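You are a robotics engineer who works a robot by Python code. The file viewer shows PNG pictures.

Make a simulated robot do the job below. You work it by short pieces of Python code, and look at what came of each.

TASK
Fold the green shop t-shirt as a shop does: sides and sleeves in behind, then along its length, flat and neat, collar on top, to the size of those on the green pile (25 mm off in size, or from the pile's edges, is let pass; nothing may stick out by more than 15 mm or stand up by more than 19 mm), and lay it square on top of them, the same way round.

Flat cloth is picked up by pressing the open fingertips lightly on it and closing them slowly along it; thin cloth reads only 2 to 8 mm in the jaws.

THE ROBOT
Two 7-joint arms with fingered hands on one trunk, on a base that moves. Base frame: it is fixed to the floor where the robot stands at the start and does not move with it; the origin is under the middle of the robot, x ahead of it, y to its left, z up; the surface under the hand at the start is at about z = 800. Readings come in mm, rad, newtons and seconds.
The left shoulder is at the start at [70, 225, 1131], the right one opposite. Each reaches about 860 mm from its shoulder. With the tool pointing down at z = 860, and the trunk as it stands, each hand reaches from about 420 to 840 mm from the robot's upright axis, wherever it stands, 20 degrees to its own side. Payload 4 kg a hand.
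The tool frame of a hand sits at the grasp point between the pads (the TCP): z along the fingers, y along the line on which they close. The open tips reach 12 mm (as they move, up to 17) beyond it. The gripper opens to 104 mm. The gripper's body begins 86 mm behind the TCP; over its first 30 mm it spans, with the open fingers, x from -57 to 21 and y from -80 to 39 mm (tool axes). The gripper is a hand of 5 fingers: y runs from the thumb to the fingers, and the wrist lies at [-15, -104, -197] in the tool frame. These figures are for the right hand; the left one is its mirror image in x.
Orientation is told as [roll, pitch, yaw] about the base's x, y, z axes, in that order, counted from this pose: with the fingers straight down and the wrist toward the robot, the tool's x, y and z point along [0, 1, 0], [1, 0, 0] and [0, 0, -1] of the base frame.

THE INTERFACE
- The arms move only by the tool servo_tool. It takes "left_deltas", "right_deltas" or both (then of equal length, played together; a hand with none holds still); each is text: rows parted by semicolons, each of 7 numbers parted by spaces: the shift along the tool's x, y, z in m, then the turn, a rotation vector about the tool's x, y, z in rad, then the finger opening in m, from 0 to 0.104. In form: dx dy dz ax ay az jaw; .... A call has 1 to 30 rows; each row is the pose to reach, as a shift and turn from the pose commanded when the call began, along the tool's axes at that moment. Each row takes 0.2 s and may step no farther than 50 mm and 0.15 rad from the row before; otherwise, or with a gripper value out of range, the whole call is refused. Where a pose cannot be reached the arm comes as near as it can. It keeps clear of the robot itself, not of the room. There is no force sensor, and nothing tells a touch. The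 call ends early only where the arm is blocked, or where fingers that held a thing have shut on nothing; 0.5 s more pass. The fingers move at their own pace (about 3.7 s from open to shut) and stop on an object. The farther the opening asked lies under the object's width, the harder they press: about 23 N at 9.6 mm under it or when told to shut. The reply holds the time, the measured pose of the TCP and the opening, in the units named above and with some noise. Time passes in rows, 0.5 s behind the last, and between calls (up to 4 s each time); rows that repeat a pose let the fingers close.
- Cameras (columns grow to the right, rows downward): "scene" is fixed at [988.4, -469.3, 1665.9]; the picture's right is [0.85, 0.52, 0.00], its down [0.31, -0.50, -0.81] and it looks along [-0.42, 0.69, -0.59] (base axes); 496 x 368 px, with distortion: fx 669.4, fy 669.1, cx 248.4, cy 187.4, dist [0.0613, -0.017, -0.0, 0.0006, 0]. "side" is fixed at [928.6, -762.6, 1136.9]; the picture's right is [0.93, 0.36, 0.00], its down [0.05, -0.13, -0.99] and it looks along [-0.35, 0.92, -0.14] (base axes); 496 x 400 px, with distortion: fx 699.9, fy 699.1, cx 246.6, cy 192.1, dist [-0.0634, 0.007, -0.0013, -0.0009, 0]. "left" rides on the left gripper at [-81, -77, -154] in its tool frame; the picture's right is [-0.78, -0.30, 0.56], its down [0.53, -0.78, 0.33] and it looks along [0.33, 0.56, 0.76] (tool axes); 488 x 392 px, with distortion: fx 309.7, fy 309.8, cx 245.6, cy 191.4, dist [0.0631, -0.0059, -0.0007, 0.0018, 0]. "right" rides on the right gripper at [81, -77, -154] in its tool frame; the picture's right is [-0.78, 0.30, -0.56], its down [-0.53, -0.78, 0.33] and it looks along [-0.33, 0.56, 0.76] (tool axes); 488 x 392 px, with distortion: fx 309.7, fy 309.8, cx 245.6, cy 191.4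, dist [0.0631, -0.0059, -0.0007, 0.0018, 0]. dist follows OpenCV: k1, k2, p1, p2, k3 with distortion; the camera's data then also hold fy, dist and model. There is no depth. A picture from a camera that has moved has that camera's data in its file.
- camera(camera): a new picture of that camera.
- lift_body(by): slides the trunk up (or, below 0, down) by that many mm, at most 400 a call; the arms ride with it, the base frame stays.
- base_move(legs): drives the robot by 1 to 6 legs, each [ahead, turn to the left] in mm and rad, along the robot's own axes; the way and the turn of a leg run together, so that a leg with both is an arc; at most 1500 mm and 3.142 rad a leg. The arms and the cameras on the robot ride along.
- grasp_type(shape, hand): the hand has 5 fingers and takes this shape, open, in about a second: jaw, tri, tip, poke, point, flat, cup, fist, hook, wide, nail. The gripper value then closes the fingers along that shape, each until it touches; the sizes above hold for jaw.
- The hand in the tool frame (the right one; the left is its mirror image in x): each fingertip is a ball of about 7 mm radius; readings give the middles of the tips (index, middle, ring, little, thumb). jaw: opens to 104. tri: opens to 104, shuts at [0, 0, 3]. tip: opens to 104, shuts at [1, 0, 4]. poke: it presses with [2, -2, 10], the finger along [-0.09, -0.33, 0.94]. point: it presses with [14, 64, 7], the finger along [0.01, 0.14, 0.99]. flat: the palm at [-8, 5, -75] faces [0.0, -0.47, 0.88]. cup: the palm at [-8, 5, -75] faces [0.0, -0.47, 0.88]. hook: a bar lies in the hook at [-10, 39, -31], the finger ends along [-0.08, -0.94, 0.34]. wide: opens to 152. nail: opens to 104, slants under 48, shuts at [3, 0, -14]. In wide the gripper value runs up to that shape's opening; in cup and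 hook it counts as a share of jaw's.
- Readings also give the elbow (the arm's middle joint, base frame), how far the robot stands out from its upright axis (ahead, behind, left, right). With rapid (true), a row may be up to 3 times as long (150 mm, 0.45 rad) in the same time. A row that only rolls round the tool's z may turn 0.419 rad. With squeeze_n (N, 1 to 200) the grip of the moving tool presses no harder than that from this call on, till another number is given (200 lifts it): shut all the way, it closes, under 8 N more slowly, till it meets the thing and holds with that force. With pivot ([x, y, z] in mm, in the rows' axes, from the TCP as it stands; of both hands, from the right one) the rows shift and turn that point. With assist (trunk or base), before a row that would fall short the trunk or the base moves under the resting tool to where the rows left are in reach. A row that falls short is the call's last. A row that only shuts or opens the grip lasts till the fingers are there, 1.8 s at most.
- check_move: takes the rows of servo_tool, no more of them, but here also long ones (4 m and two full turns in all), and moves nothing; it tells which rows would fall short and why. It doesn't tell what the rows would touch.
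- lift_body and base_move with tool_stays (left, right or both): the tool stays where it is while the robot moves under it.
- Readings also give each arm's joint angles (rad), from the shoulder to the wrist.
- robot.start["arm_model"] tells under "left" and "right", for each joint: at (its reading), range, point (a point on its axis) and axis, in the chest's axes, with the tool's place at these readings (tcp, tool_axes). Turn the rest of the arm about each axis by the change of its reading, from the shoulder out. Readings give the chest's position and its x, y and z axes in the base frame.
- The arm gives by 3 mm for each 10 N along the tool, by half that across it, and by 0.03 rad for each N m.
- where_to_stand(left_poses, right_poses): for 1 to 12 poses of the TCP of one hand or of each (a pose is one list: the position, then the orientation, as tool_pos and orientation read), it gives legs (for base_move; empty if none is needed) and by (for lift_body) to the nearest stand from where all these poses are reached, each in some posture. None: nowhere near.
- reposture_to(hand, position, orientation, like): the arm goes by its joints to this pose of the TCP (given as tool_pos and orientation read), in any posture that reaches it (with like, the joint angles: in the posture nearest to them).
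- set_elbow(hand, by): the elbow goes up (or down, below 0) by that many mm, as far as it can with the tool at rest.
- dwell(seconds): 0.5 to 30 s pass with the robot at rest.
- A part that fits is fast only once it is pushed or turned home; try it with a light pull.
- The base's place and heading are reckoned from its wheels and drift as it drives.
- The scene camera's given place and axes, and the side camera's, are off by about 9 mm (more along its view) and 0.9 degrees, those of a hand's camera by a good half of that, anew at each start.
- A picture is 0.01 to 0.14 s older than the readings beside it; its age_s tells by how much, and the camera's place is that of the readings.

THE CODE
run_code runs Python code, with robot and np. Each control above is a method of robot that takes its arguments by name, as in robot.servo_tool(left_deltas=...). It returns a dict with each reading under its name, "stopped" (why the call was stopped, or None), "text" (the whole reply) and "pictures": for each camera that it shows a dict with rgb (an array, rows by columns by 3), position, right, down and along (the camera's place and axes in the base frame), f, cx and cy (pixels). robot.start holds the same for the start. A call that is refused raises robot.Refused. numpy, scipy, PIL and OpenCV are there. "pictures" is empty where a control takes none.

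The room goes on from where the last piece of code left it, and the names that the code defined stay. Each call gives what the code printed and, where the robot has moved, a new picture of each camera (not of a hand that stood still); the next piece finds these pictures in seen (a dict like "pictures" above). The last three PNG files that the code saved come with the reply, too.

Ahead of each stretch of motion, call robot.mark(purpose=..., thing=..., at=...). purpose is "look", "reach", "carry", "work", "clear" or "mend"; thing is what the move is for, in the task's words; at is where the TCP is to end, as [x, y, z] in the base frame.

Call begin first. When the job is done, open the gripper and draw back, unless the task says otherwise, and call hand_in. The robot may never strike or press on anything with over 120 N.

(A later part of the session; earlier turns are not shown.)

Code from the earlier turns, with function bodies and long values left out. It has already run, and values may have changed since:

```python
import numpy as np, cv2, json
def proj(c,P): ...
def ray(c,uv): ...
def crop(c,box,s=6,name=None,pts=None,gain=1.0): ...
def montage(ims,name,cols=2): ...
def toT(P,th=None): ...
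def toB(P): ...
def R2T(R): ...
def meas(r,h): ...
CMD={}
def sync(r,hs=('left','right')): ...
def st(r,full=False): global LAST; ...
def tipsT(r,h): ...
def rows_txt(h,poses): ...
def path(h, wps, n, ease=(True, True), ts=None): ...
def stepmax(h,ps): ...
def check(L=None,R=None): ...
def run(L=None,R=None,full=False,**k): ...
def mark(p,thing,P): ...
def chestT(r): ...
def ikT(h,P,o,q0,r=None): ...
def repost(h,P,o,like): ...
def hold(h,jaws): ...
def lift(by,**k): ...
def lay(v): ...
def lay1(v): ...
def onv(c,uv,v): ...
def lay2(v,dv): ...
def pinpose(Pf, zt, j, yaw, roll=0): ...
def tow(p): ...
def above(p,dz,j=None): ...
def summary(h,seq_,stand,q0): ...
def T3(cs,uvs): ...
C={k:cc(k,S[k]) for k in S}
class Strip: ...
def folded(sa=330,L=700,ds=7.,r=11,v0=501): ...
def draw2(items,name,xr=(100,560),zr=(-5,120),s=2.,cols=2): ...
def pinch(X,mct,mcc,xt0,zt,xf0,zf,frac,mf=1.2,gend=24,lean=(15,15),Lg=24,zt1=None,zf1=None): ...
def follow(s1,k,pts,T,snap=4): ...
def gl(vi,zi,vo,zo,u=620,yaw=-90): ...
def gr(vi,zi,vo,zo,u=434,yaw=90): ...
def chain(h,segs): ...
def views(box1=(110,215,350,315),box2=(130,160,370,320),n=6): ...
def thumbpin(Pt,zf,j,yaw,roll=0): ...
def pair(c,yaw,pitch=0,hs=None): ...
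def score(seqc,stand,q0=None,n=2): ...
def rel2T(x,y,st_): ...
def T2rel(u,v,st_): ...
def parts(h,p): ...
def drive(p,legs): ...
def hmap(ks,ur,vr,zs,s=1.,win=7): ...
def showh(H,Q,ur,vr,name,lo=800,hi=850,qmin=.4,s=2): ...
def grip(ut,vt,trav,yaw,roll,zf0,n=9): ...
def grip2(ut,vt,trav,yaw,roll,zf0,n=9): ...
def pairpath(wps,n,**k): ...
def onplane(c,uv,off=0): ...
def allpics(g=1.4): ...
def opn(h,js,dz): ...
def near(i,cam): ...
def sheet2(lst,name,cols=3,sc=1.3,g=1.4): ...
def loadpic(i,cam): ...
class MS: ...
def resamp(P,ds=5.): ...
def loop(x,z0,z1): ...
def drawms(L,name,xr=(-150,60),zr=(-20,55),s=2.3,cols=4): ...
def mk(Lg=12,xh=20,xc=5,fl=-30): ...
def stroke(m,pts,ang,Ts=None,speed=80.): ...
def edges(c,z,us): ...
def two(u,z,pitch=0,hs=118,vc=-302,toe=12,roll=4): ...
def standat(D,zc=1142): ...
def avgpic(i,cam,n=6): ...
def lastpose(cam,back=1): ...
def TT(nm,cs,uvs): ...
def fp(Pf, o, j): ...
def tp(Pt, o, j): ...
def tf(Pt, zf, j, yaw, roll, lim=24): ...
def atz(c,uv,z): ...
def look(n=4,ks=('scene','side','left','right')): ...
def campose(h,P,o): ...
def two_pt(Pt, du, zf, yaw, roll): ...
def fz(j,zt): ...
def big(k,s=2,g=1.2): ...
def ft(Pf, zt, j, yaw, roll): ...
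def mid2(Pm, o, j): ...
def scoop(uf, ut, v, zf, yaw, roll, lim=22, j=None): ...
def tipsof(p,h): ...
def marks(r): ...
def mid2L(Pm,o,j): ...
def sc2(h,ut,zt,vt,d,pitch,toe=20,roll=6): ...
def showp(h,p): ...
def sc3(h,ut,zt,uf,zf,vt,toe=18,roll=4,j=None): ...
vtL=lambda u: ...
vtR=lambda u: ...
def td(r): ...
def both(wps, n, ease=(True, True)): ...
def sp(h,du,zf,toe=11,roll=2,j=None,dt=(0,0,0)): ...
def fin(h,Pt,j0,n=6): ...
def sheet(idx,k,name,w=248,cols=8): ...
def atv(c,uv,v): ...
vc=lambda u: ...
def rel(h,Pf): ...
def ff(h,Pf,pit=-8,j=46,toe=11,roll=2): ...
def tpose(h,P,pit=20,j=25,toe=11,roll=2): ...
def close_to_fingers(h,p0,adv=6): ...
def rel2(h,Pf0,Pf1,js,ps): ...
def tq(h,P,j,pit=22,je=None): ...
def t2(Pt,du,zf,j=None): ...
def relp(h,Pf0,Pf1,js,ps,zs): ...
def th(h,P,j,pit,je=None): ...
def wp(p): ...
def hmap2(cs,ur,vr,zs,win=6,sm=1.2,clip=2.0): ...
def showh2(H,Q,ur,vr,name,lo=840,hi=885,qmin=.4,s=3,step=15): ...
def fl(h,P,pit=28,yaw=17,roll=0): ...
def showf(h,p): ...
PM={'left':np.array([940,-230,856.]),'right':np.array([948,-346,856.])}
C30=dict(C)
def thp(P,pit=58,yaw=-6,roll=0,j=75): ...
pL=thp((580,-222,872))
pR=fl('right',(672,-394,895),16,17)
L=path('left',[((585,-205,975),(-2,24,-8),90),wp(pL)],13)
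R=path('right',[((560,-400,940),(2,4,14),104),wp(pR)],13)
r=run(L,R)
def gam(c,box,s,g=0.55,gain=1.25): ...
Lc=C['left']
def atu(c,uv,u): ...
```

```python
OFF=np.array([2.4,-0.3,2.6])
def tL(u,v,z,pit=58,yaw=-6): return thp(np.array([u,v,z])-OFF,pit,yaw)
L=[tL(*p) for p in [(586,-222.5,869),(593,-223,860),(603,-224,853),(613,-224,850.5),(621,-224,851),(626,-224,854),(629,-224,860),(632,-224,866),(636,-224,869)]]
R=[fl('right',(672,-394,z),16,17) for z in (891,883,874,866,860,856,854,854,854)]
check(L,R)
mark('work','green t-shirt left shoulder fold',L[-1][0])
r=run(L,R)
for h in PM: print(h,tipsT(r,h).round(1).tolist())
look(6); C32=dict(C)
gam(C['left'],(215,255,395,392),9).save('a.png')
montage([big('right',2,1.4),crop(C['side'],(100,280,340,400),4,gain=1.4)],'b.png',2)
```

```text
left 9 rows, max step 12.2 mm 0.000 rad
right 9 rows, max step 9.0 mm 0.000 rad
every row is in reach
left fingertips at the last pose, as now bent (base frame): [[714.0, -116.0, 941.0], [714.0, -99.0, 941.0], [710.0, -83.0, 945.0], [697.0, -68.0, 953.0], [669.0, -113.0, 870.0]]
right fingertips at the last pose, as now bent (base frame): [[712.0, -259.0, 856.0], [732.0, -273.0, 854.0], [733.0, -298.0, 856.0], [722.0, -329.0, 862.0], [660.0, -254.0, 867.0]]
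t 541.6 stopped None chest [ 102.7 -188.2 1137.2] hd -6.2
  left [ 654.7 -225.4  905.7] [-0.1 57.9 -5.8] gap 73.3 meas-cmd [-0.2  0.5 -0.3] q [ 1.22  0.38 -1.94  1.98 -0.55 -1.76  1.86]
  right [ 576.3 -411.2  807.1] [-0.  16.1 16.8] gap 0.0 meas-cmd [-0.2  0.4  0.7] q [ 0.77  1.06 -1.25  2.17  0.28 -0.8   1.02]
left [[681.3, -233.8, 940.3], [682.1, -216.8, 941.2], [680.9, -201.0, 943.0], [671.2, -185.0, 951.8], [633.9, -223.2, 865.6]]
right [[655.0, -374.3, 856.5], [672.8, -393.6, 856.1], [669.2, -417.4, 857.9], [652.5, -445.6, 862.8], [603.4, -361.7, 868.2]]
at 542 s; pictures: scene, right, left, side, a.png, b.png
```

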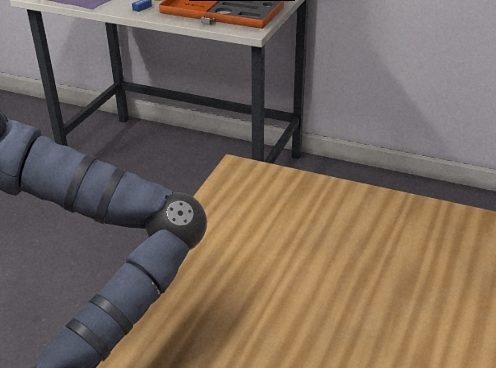

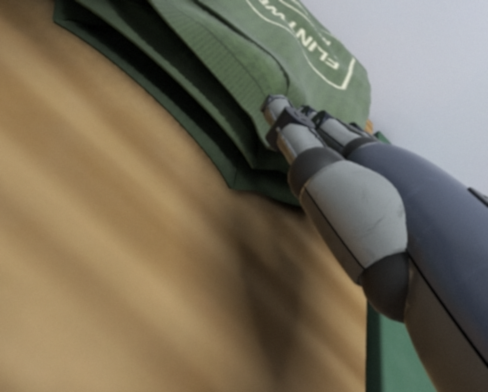

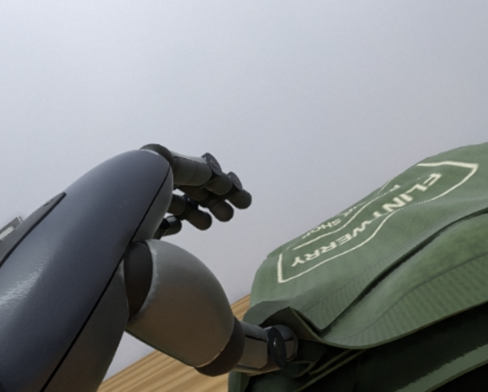

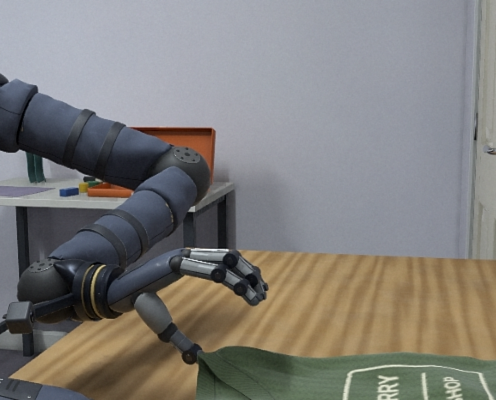

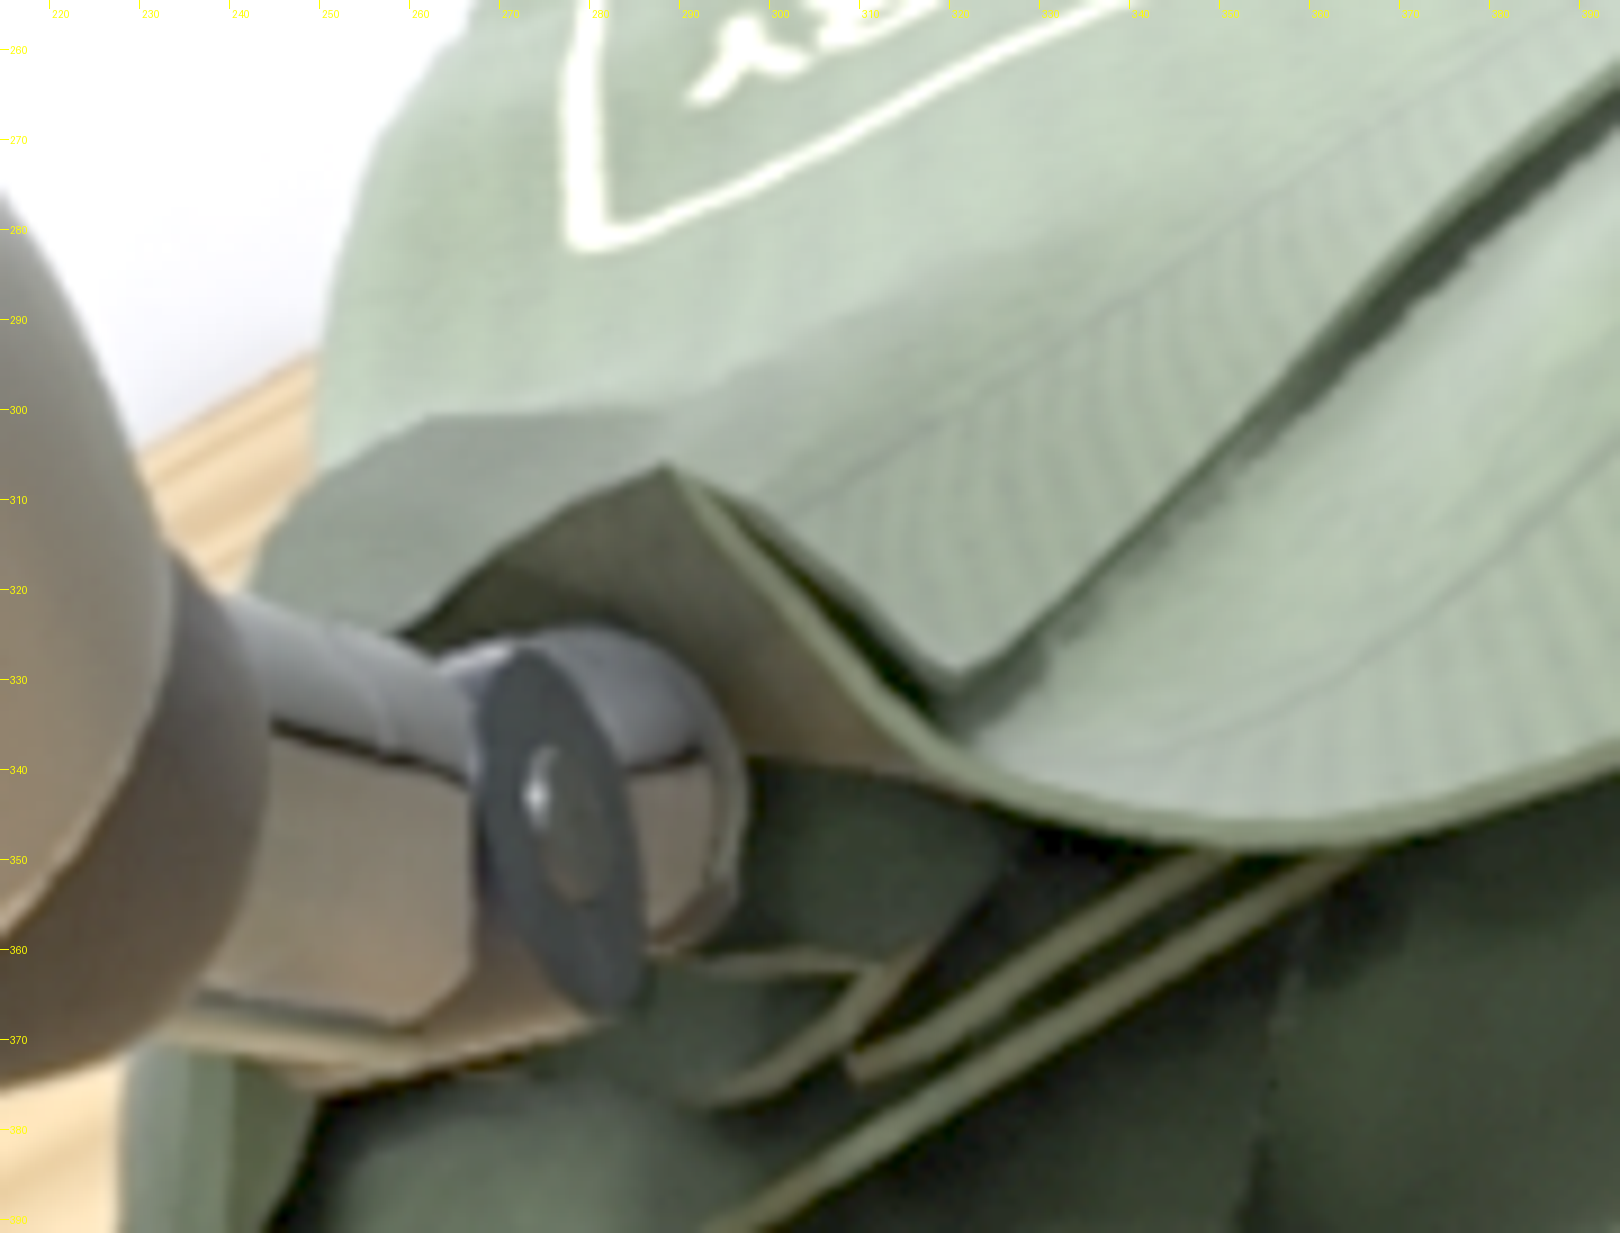

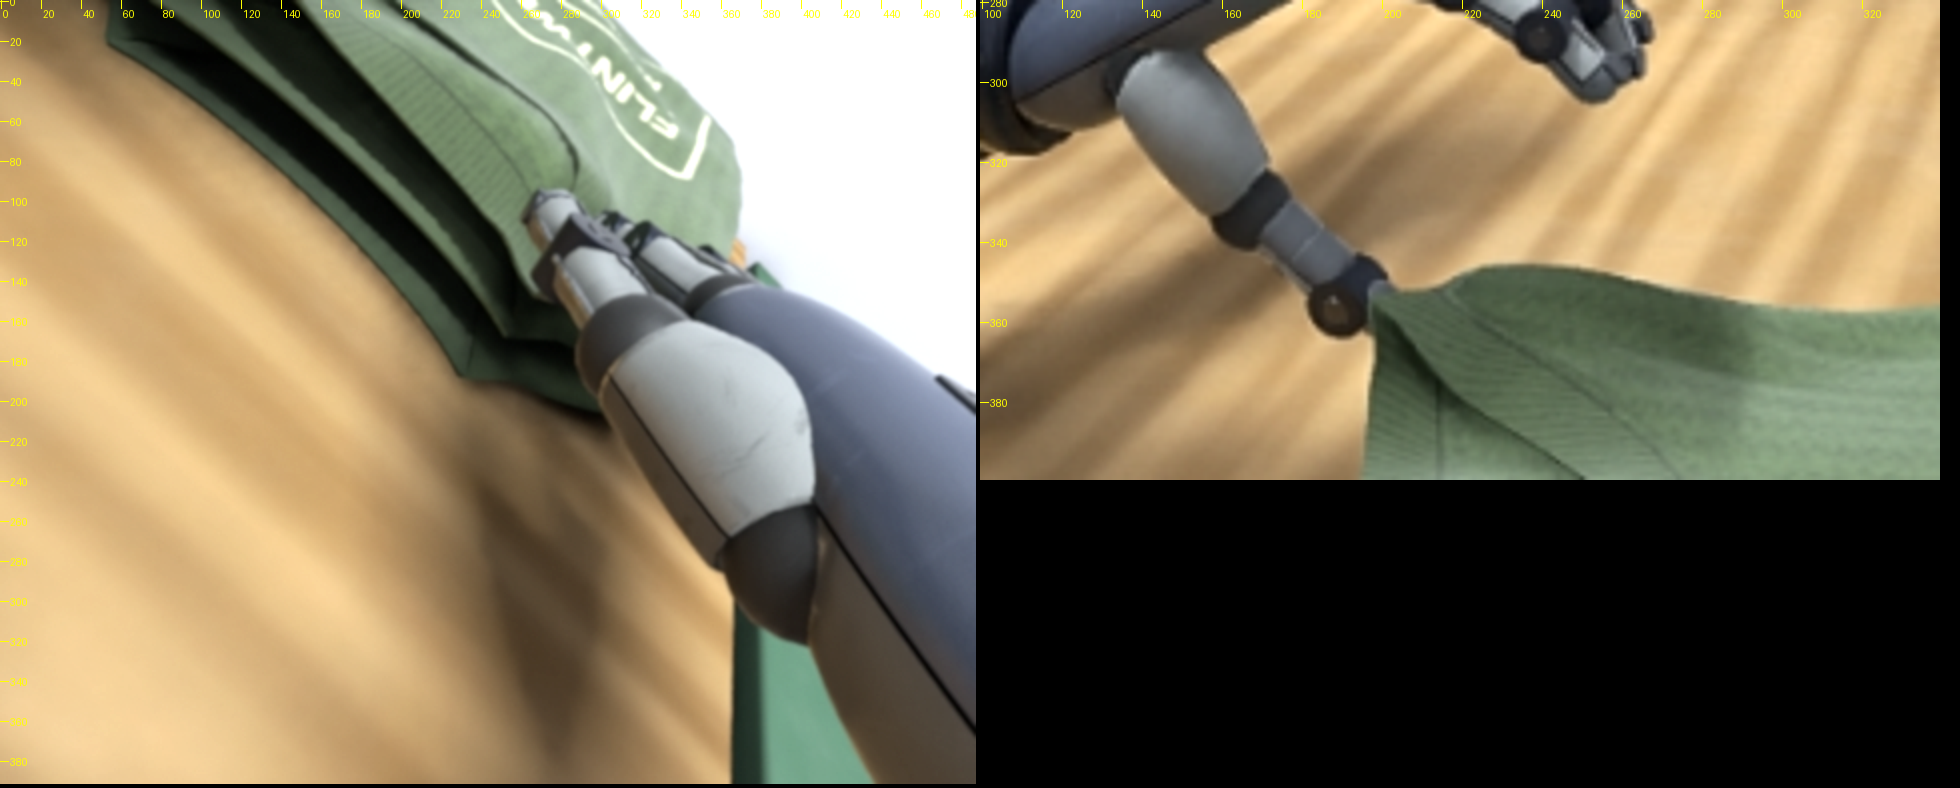

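```python
OFF=np.array([0.,0.5,-0.5])
L=[tL(*p) for p in [(637,-225,867),(642,-228,869),(648,-231,870),(654,-233,871),(659,-234,872)]]
r=run(L,None)
for h in PM: print(h,tipsT(r,h).round(1).tolist())
look(6); C33=dict(C)
gam(C['left'],(215,255,395,392),9).save('a.png')
montage([big('left',2,1.4),crop(C['side'],(120,280,360,400),4,gain=1.4)],'b.png',2)
```

```text
t 543.6 stopped None chest [ 102.8 -188.2 1137.2] hd -6.2
  left [ 680.6 -236.4  912.3] [-0.2 57.9 -5.8] gap 73.3 meas-cmd [0.2 0.4 0.2] q [ 1.23  0.37 -1.89  1.9  -0.52 -1.69  1.86]
  right [ 576.2 -411.3  806.9] [-0.  16.1 16.8] gap 0.0 meas-cmd [-0.3  0.3  0.5] q [ 0.77  1.06 -1.25  2.17  0.28 -0.8   1.02]
left [[707.1, -244.7, 946.9], [708.0, -227.7, 947.8], [706.8, -211.9, 949.5], [697.1, -195.9, 958.4], [659.7, -234.2, 872.2]]
right [[655.0, -374.4, 856.3], [671.6, -394.0, 855.2], [669.2, -416.4, 857.5], [652.5, -445.7, 862.6], [603.4, -361.8, 868.0]]
at 544 s; pictures: scene, left, side, a.png, b.png
```

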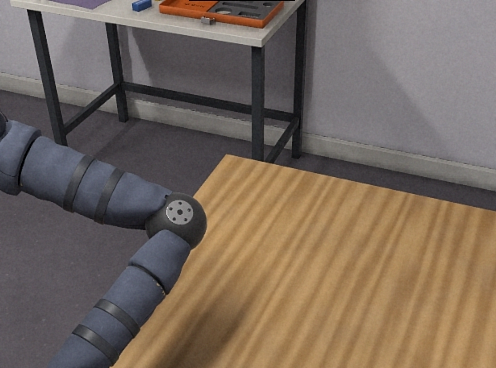

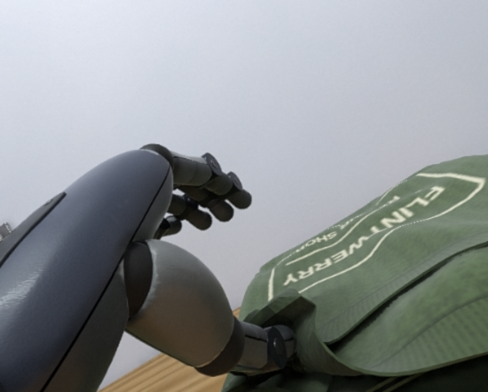

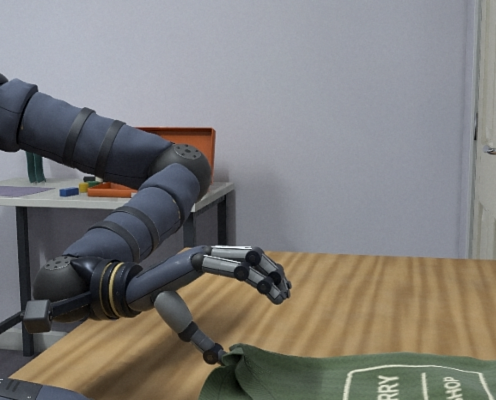

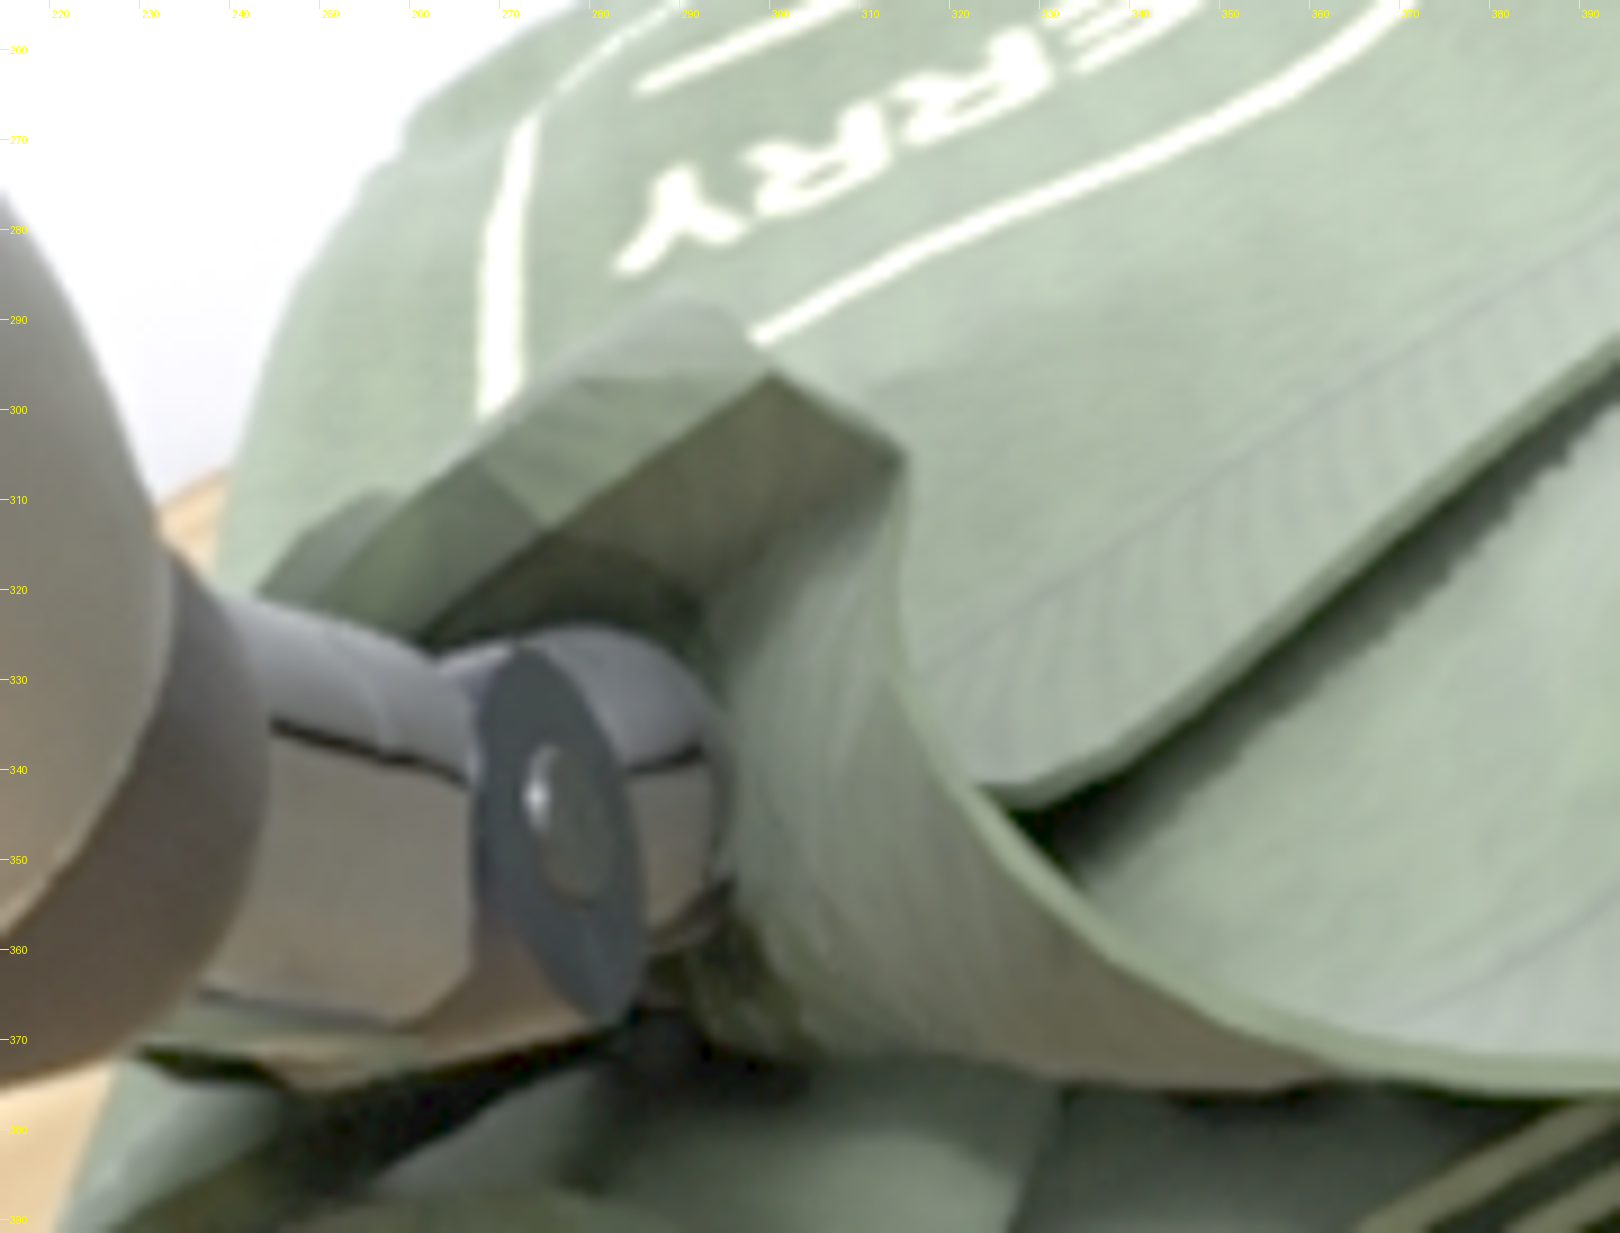

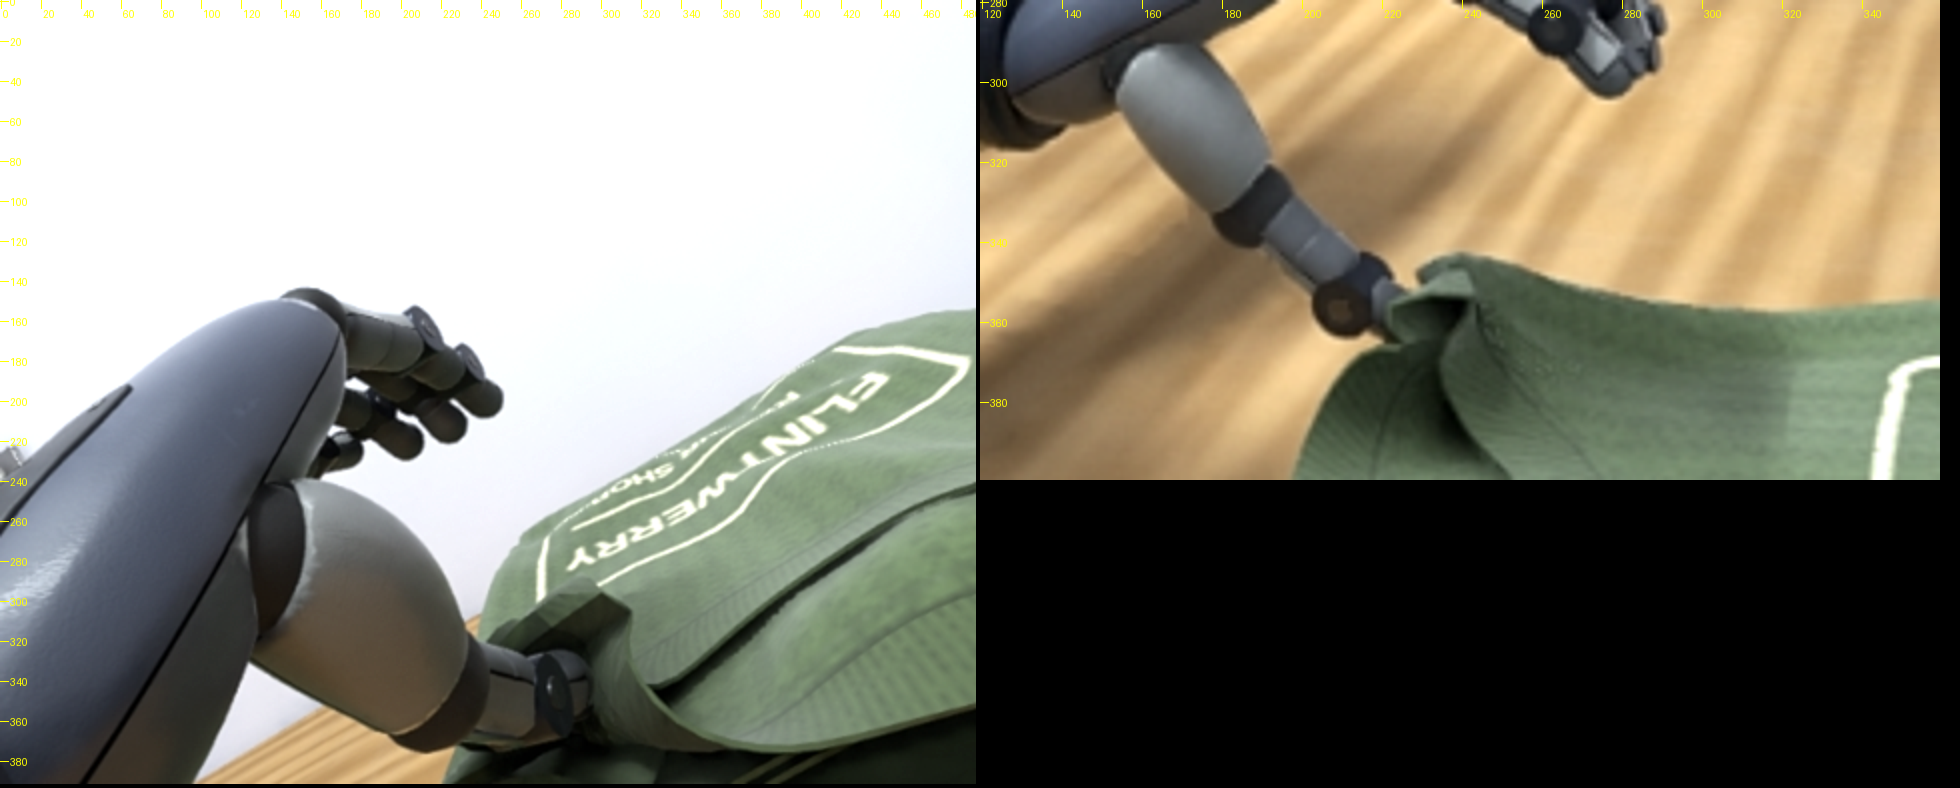

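```python
look(12,('left','side')); Lc=C['left']
gam(Lc,(205,300,335,392),13,0.45,1.3).save('a.png')
for nm,uv,us in [('edge a',(229,371),(650,655,660)),('edge b',(247,377),(650,660,665)),('edge c',(283,368),(655,660,670)),('edge d',(297,368),(660,670)),('loop top',(257,310),(650,660)),('tip',(300,296),(645,655)),('hem flap',(270,388),(640,650,660))]:
    print(nm,[atu(Lc,uv,u).tolist() for u in us])
print(proj(Lc,toB(np.array([[659.7,-234.2,872.2],[650,-196,866],[650,-196,872],[655,-210,862],[662,-230,858]]))).round())
```

```text
edge a [[650.0, -205.1, 874.7], [655.0, -201.8, 872.6], [660.0, -198.6, 870.6]]
edge b [[650.0, -212.1, 868.1], [660.0, -206.1, 863.6], [665.0, -203.1, 861.3]]
edge c [[655.0, -229.0, 861.8], [660.0, -226.7, 859.4], [670.0, -222.0, 854.7]]
edge d [[660.0, -233.4, 856.4], [670.0, -229.1, 851.4]]
loop top [[650.0, -235.8, 894.0], [660.0, -231.5, 891.3]]
tip [[645.0, -259.9, 891.5], [655.0, -257.1, 888.5]]
hem flap [[640.0, -225.3, 863.8], [650.0, -219.8, 858.7], [660.0, -214.4, 853.5]]
[[281. 340.]
 [224. 394.]
 [218. 383.]
 [252. 383.]
 [290. 365.]]
at 544 s; pictures: a.png
```

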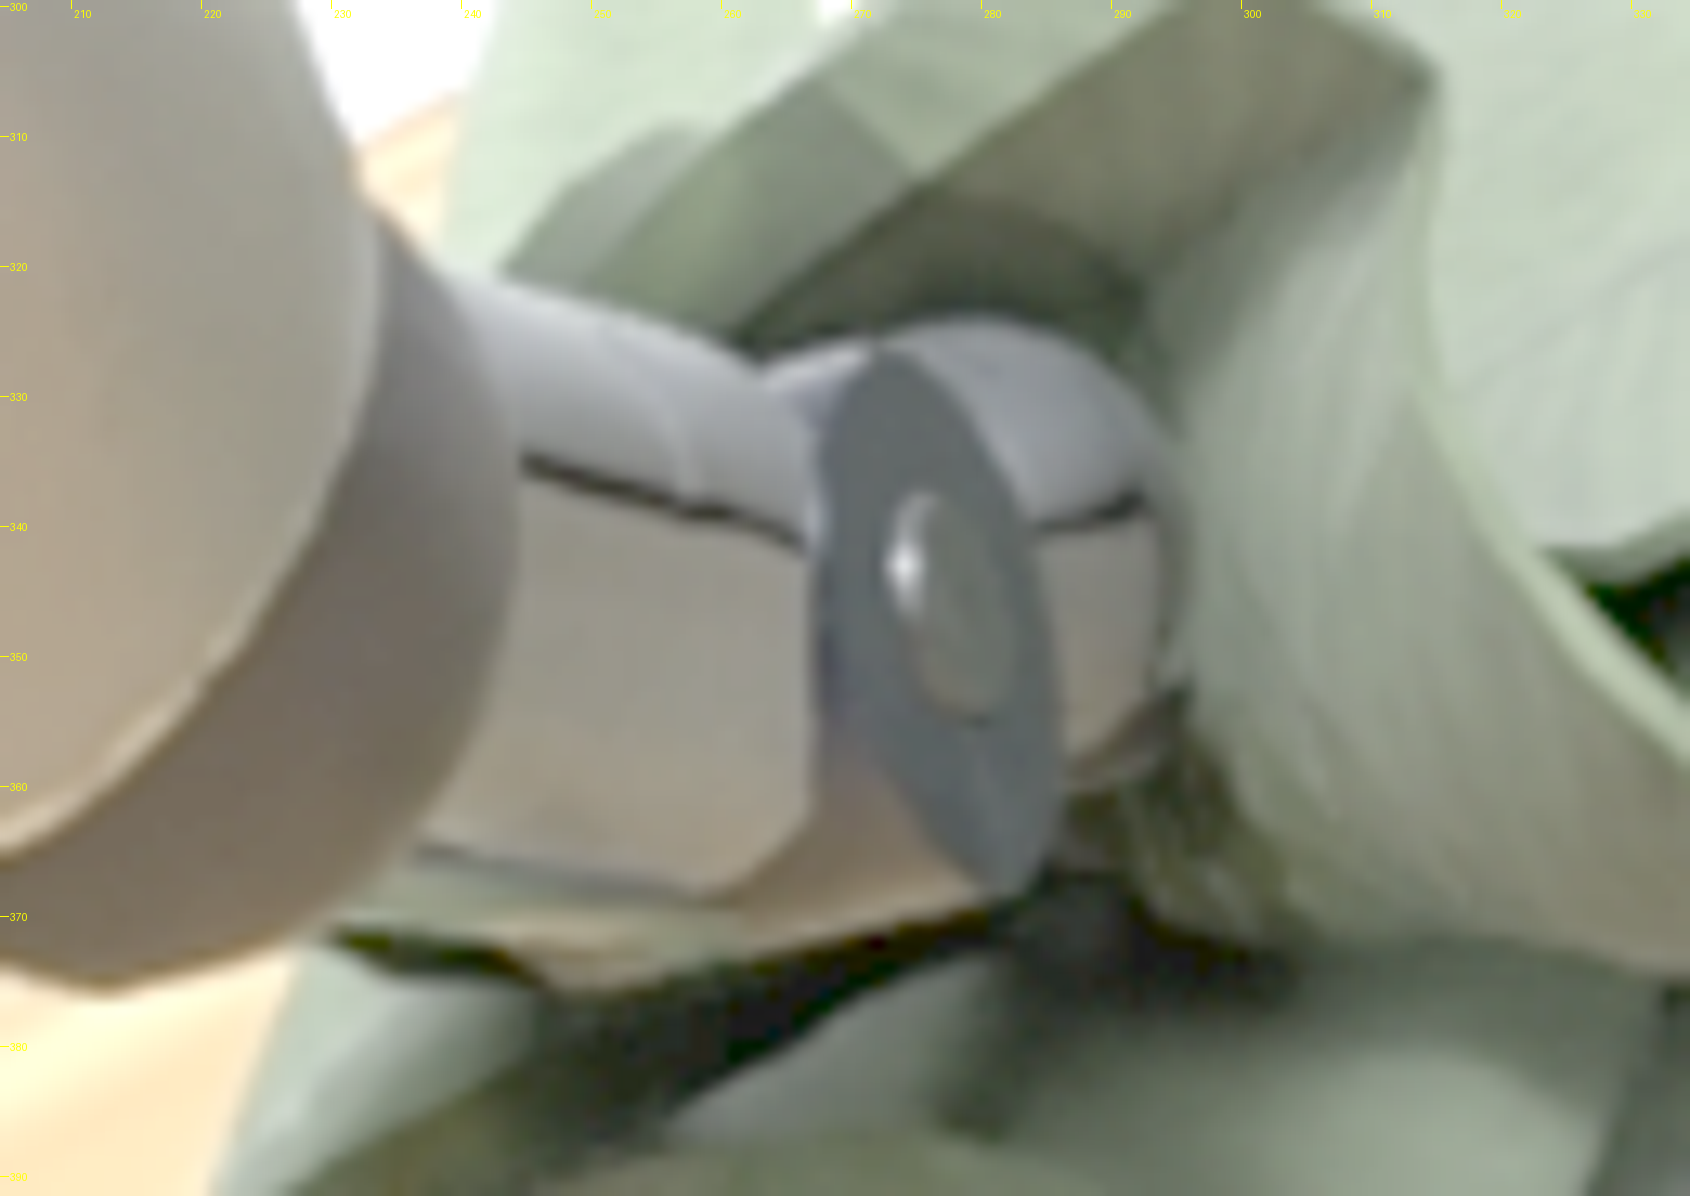

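```python
L=[tL(*p) for p in [(661,-230,871.5),(662,-224,871),(664,-218,870),(665,-212,869.5),(666,-206,869),(667,-202,869)]]
r=run(L,None)
for h in PM: print(h,tipsT(r,h).round(1).tolist())
look(6); C34=dict(C)
gam(C['left'],(215,255,395,392),9).save('a.png')
montage([big('left',2,1.4),crop(C['side'],(120,280,360,400),4,gain=1.4)],'b.png',2)
```

```text
t 545.2 stopped None chest [ 102.7 -188.1 1136.8] hd -6.2
  left [ 688.4 -205.1  908.7] [-0.3 57.9 -5.8] gap 73.3 meas-cmd [ 0.  -0.3 -0.4] q [ 1.24  0.46 -1.92  1.94 -0.54 -1.65  1.89]
  right [ 576.2 -411.3  807.1] [-0.  16.1 16.8] gap 0.0 meas-cmd [-0.3  0.3  0.7] q [ 0.77  1.06 -1.25  2.17  0.29 -0.8   1.02]
left [[714.9, -213.4, 943.3], [715.8, -196.4, 944.2], [714.6, -180.6, 945.9], [704.9, -164.6, 954.8], [667.6, -202.9, 868.6]]
right [[655.0, -374.4, 856.5], [671.5, -394.1, 854.7], [669.2, -416.4, 857.7], [652.5, -445.7, 862.8], [603.4, -361.8, 868.2]]
at 545 s; pictures: scene, left, side, a.png, b.png
```

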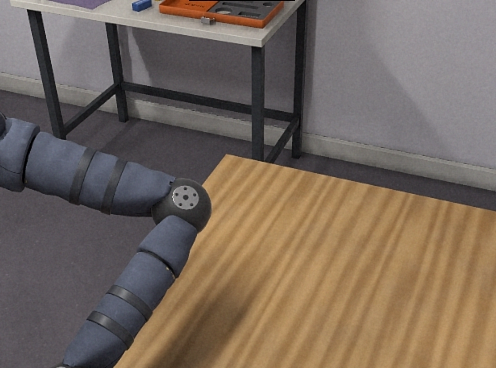

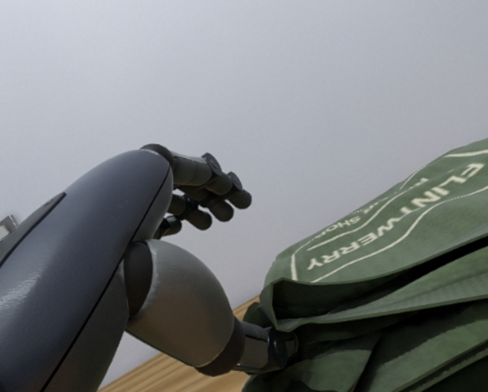

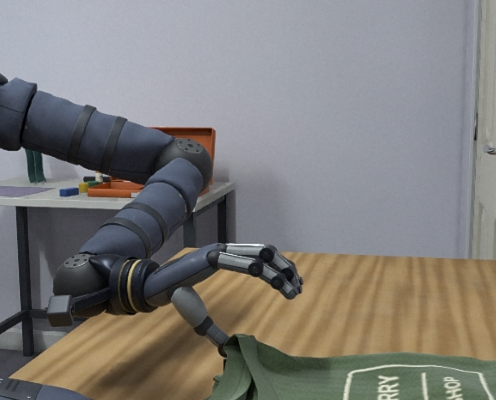

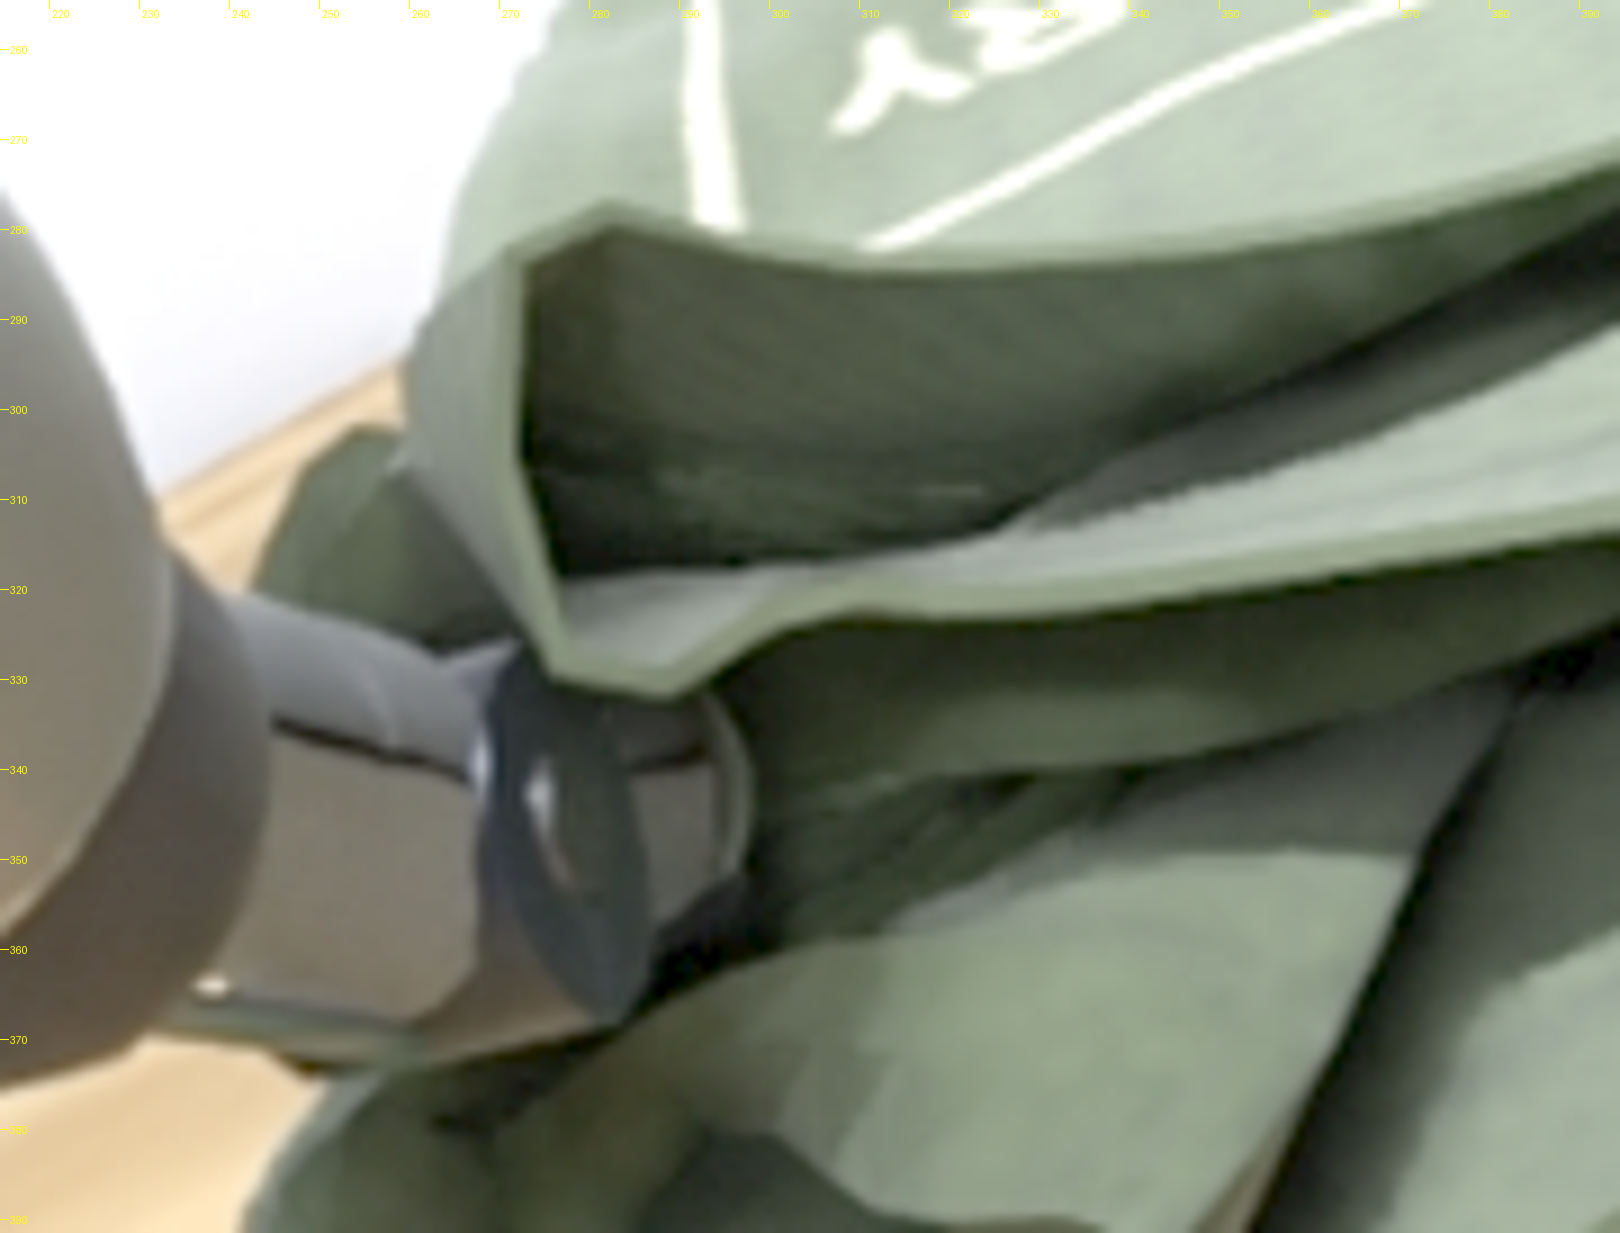

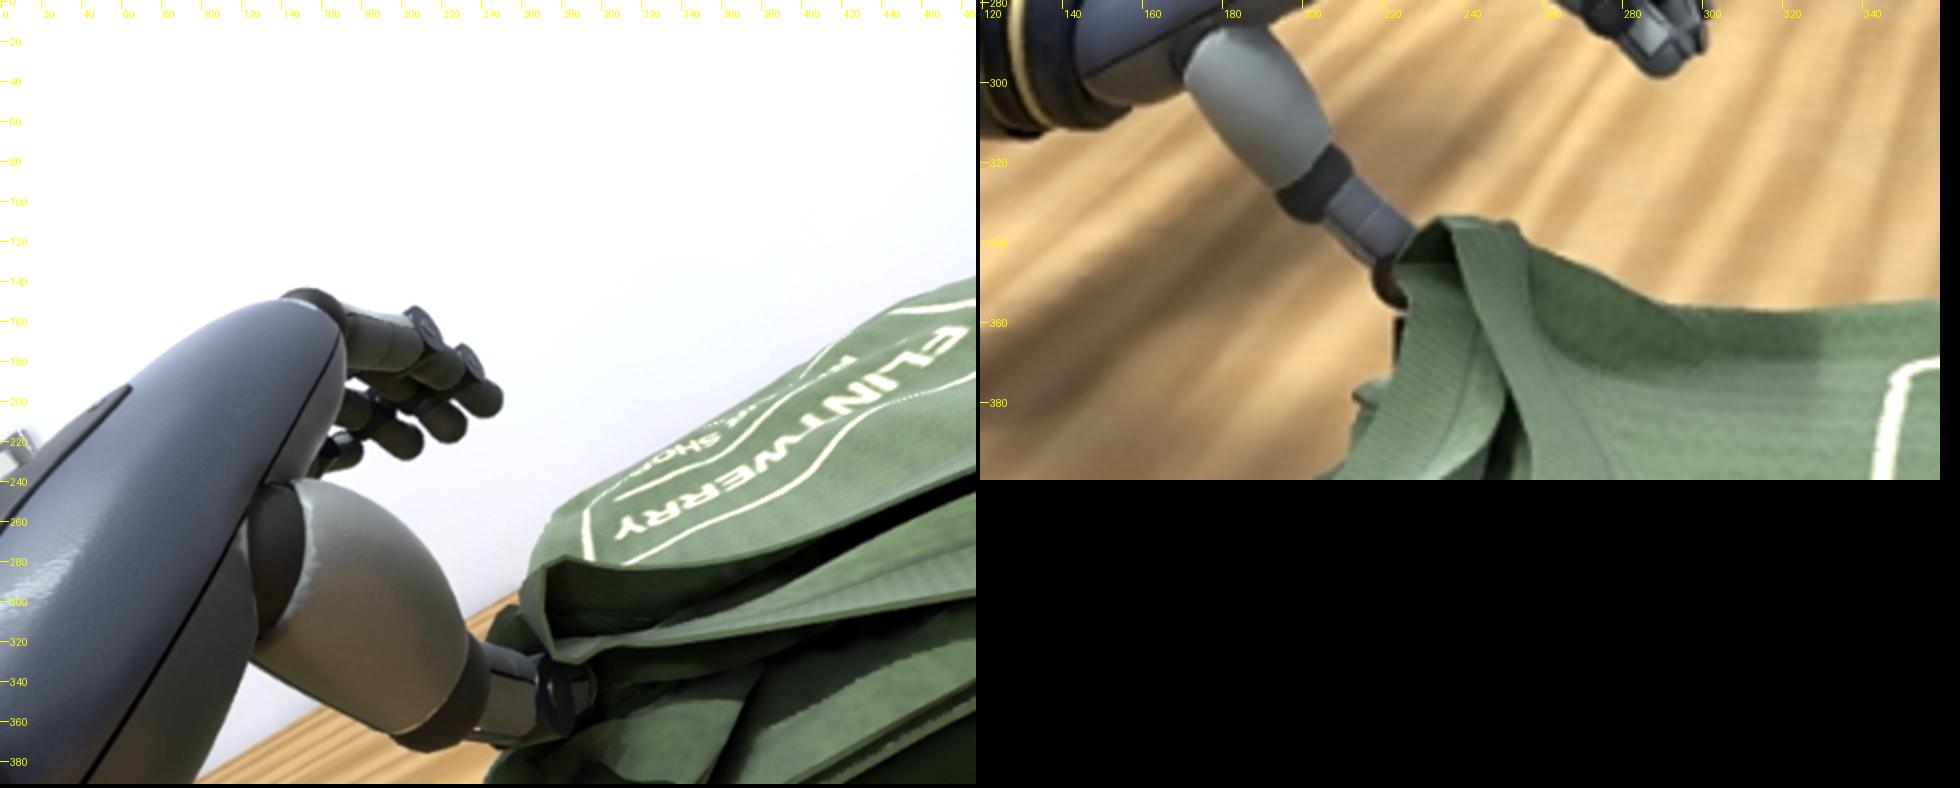

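```python
L=[tL(*p) for p in [(664,-201,870),(658,-200,871),(650,-199,871),(642,-199,870),(634,-200,868),(627,-201,866)]]
r=run(L,None)
for h in PM: print(h,tipsT(r,h).round(1).tolist())
look(6); C35=dict(C)
gam(C['left'],(215,255,395,392),9).save('a.png')
montage([big('left',2,1.4),crop(C['side'],(120,280,360,400),4,gain=1.4)],'b.png',2)
```

```text
t 547.1 stopped None chest [ 102.8 -188.2 1137.3] hd -6.2
  left [ 648.7 -203.8  906.1] [-0.2 57.9 -5.8] gap 73.3 meas-cmd [ 0.3 -0.1 -0. ] q [ 1.21  0.45 -1.95  2.04 -0.58 -1.76  1.86]
  right [ 576.2 -411.4  807. ] [-0.  16.1 16.8] gap 0.0 meas-cmd [-0.3  0.2  0.6] q [ 0.77  1.06 -1.25  2.17  0.28 -0.8   1.02]
left [[675.2, -212.2, 940.7], [676.0, -195.2, 941.6], [674.9, -179.3, 943.4], [665.2, -163.3, 952.2], [627.9, -201.6, 866.0]]
right [[655.0, -374.5, 856.4], [671.7, -394.5, 856.8], [669.1, -416.5, 857.6], [652.5, -445.8, 862.7], [603.4, -361.9, 868.1]]
at 547 s; pictures: scene, left, side, a.png, b.png
```

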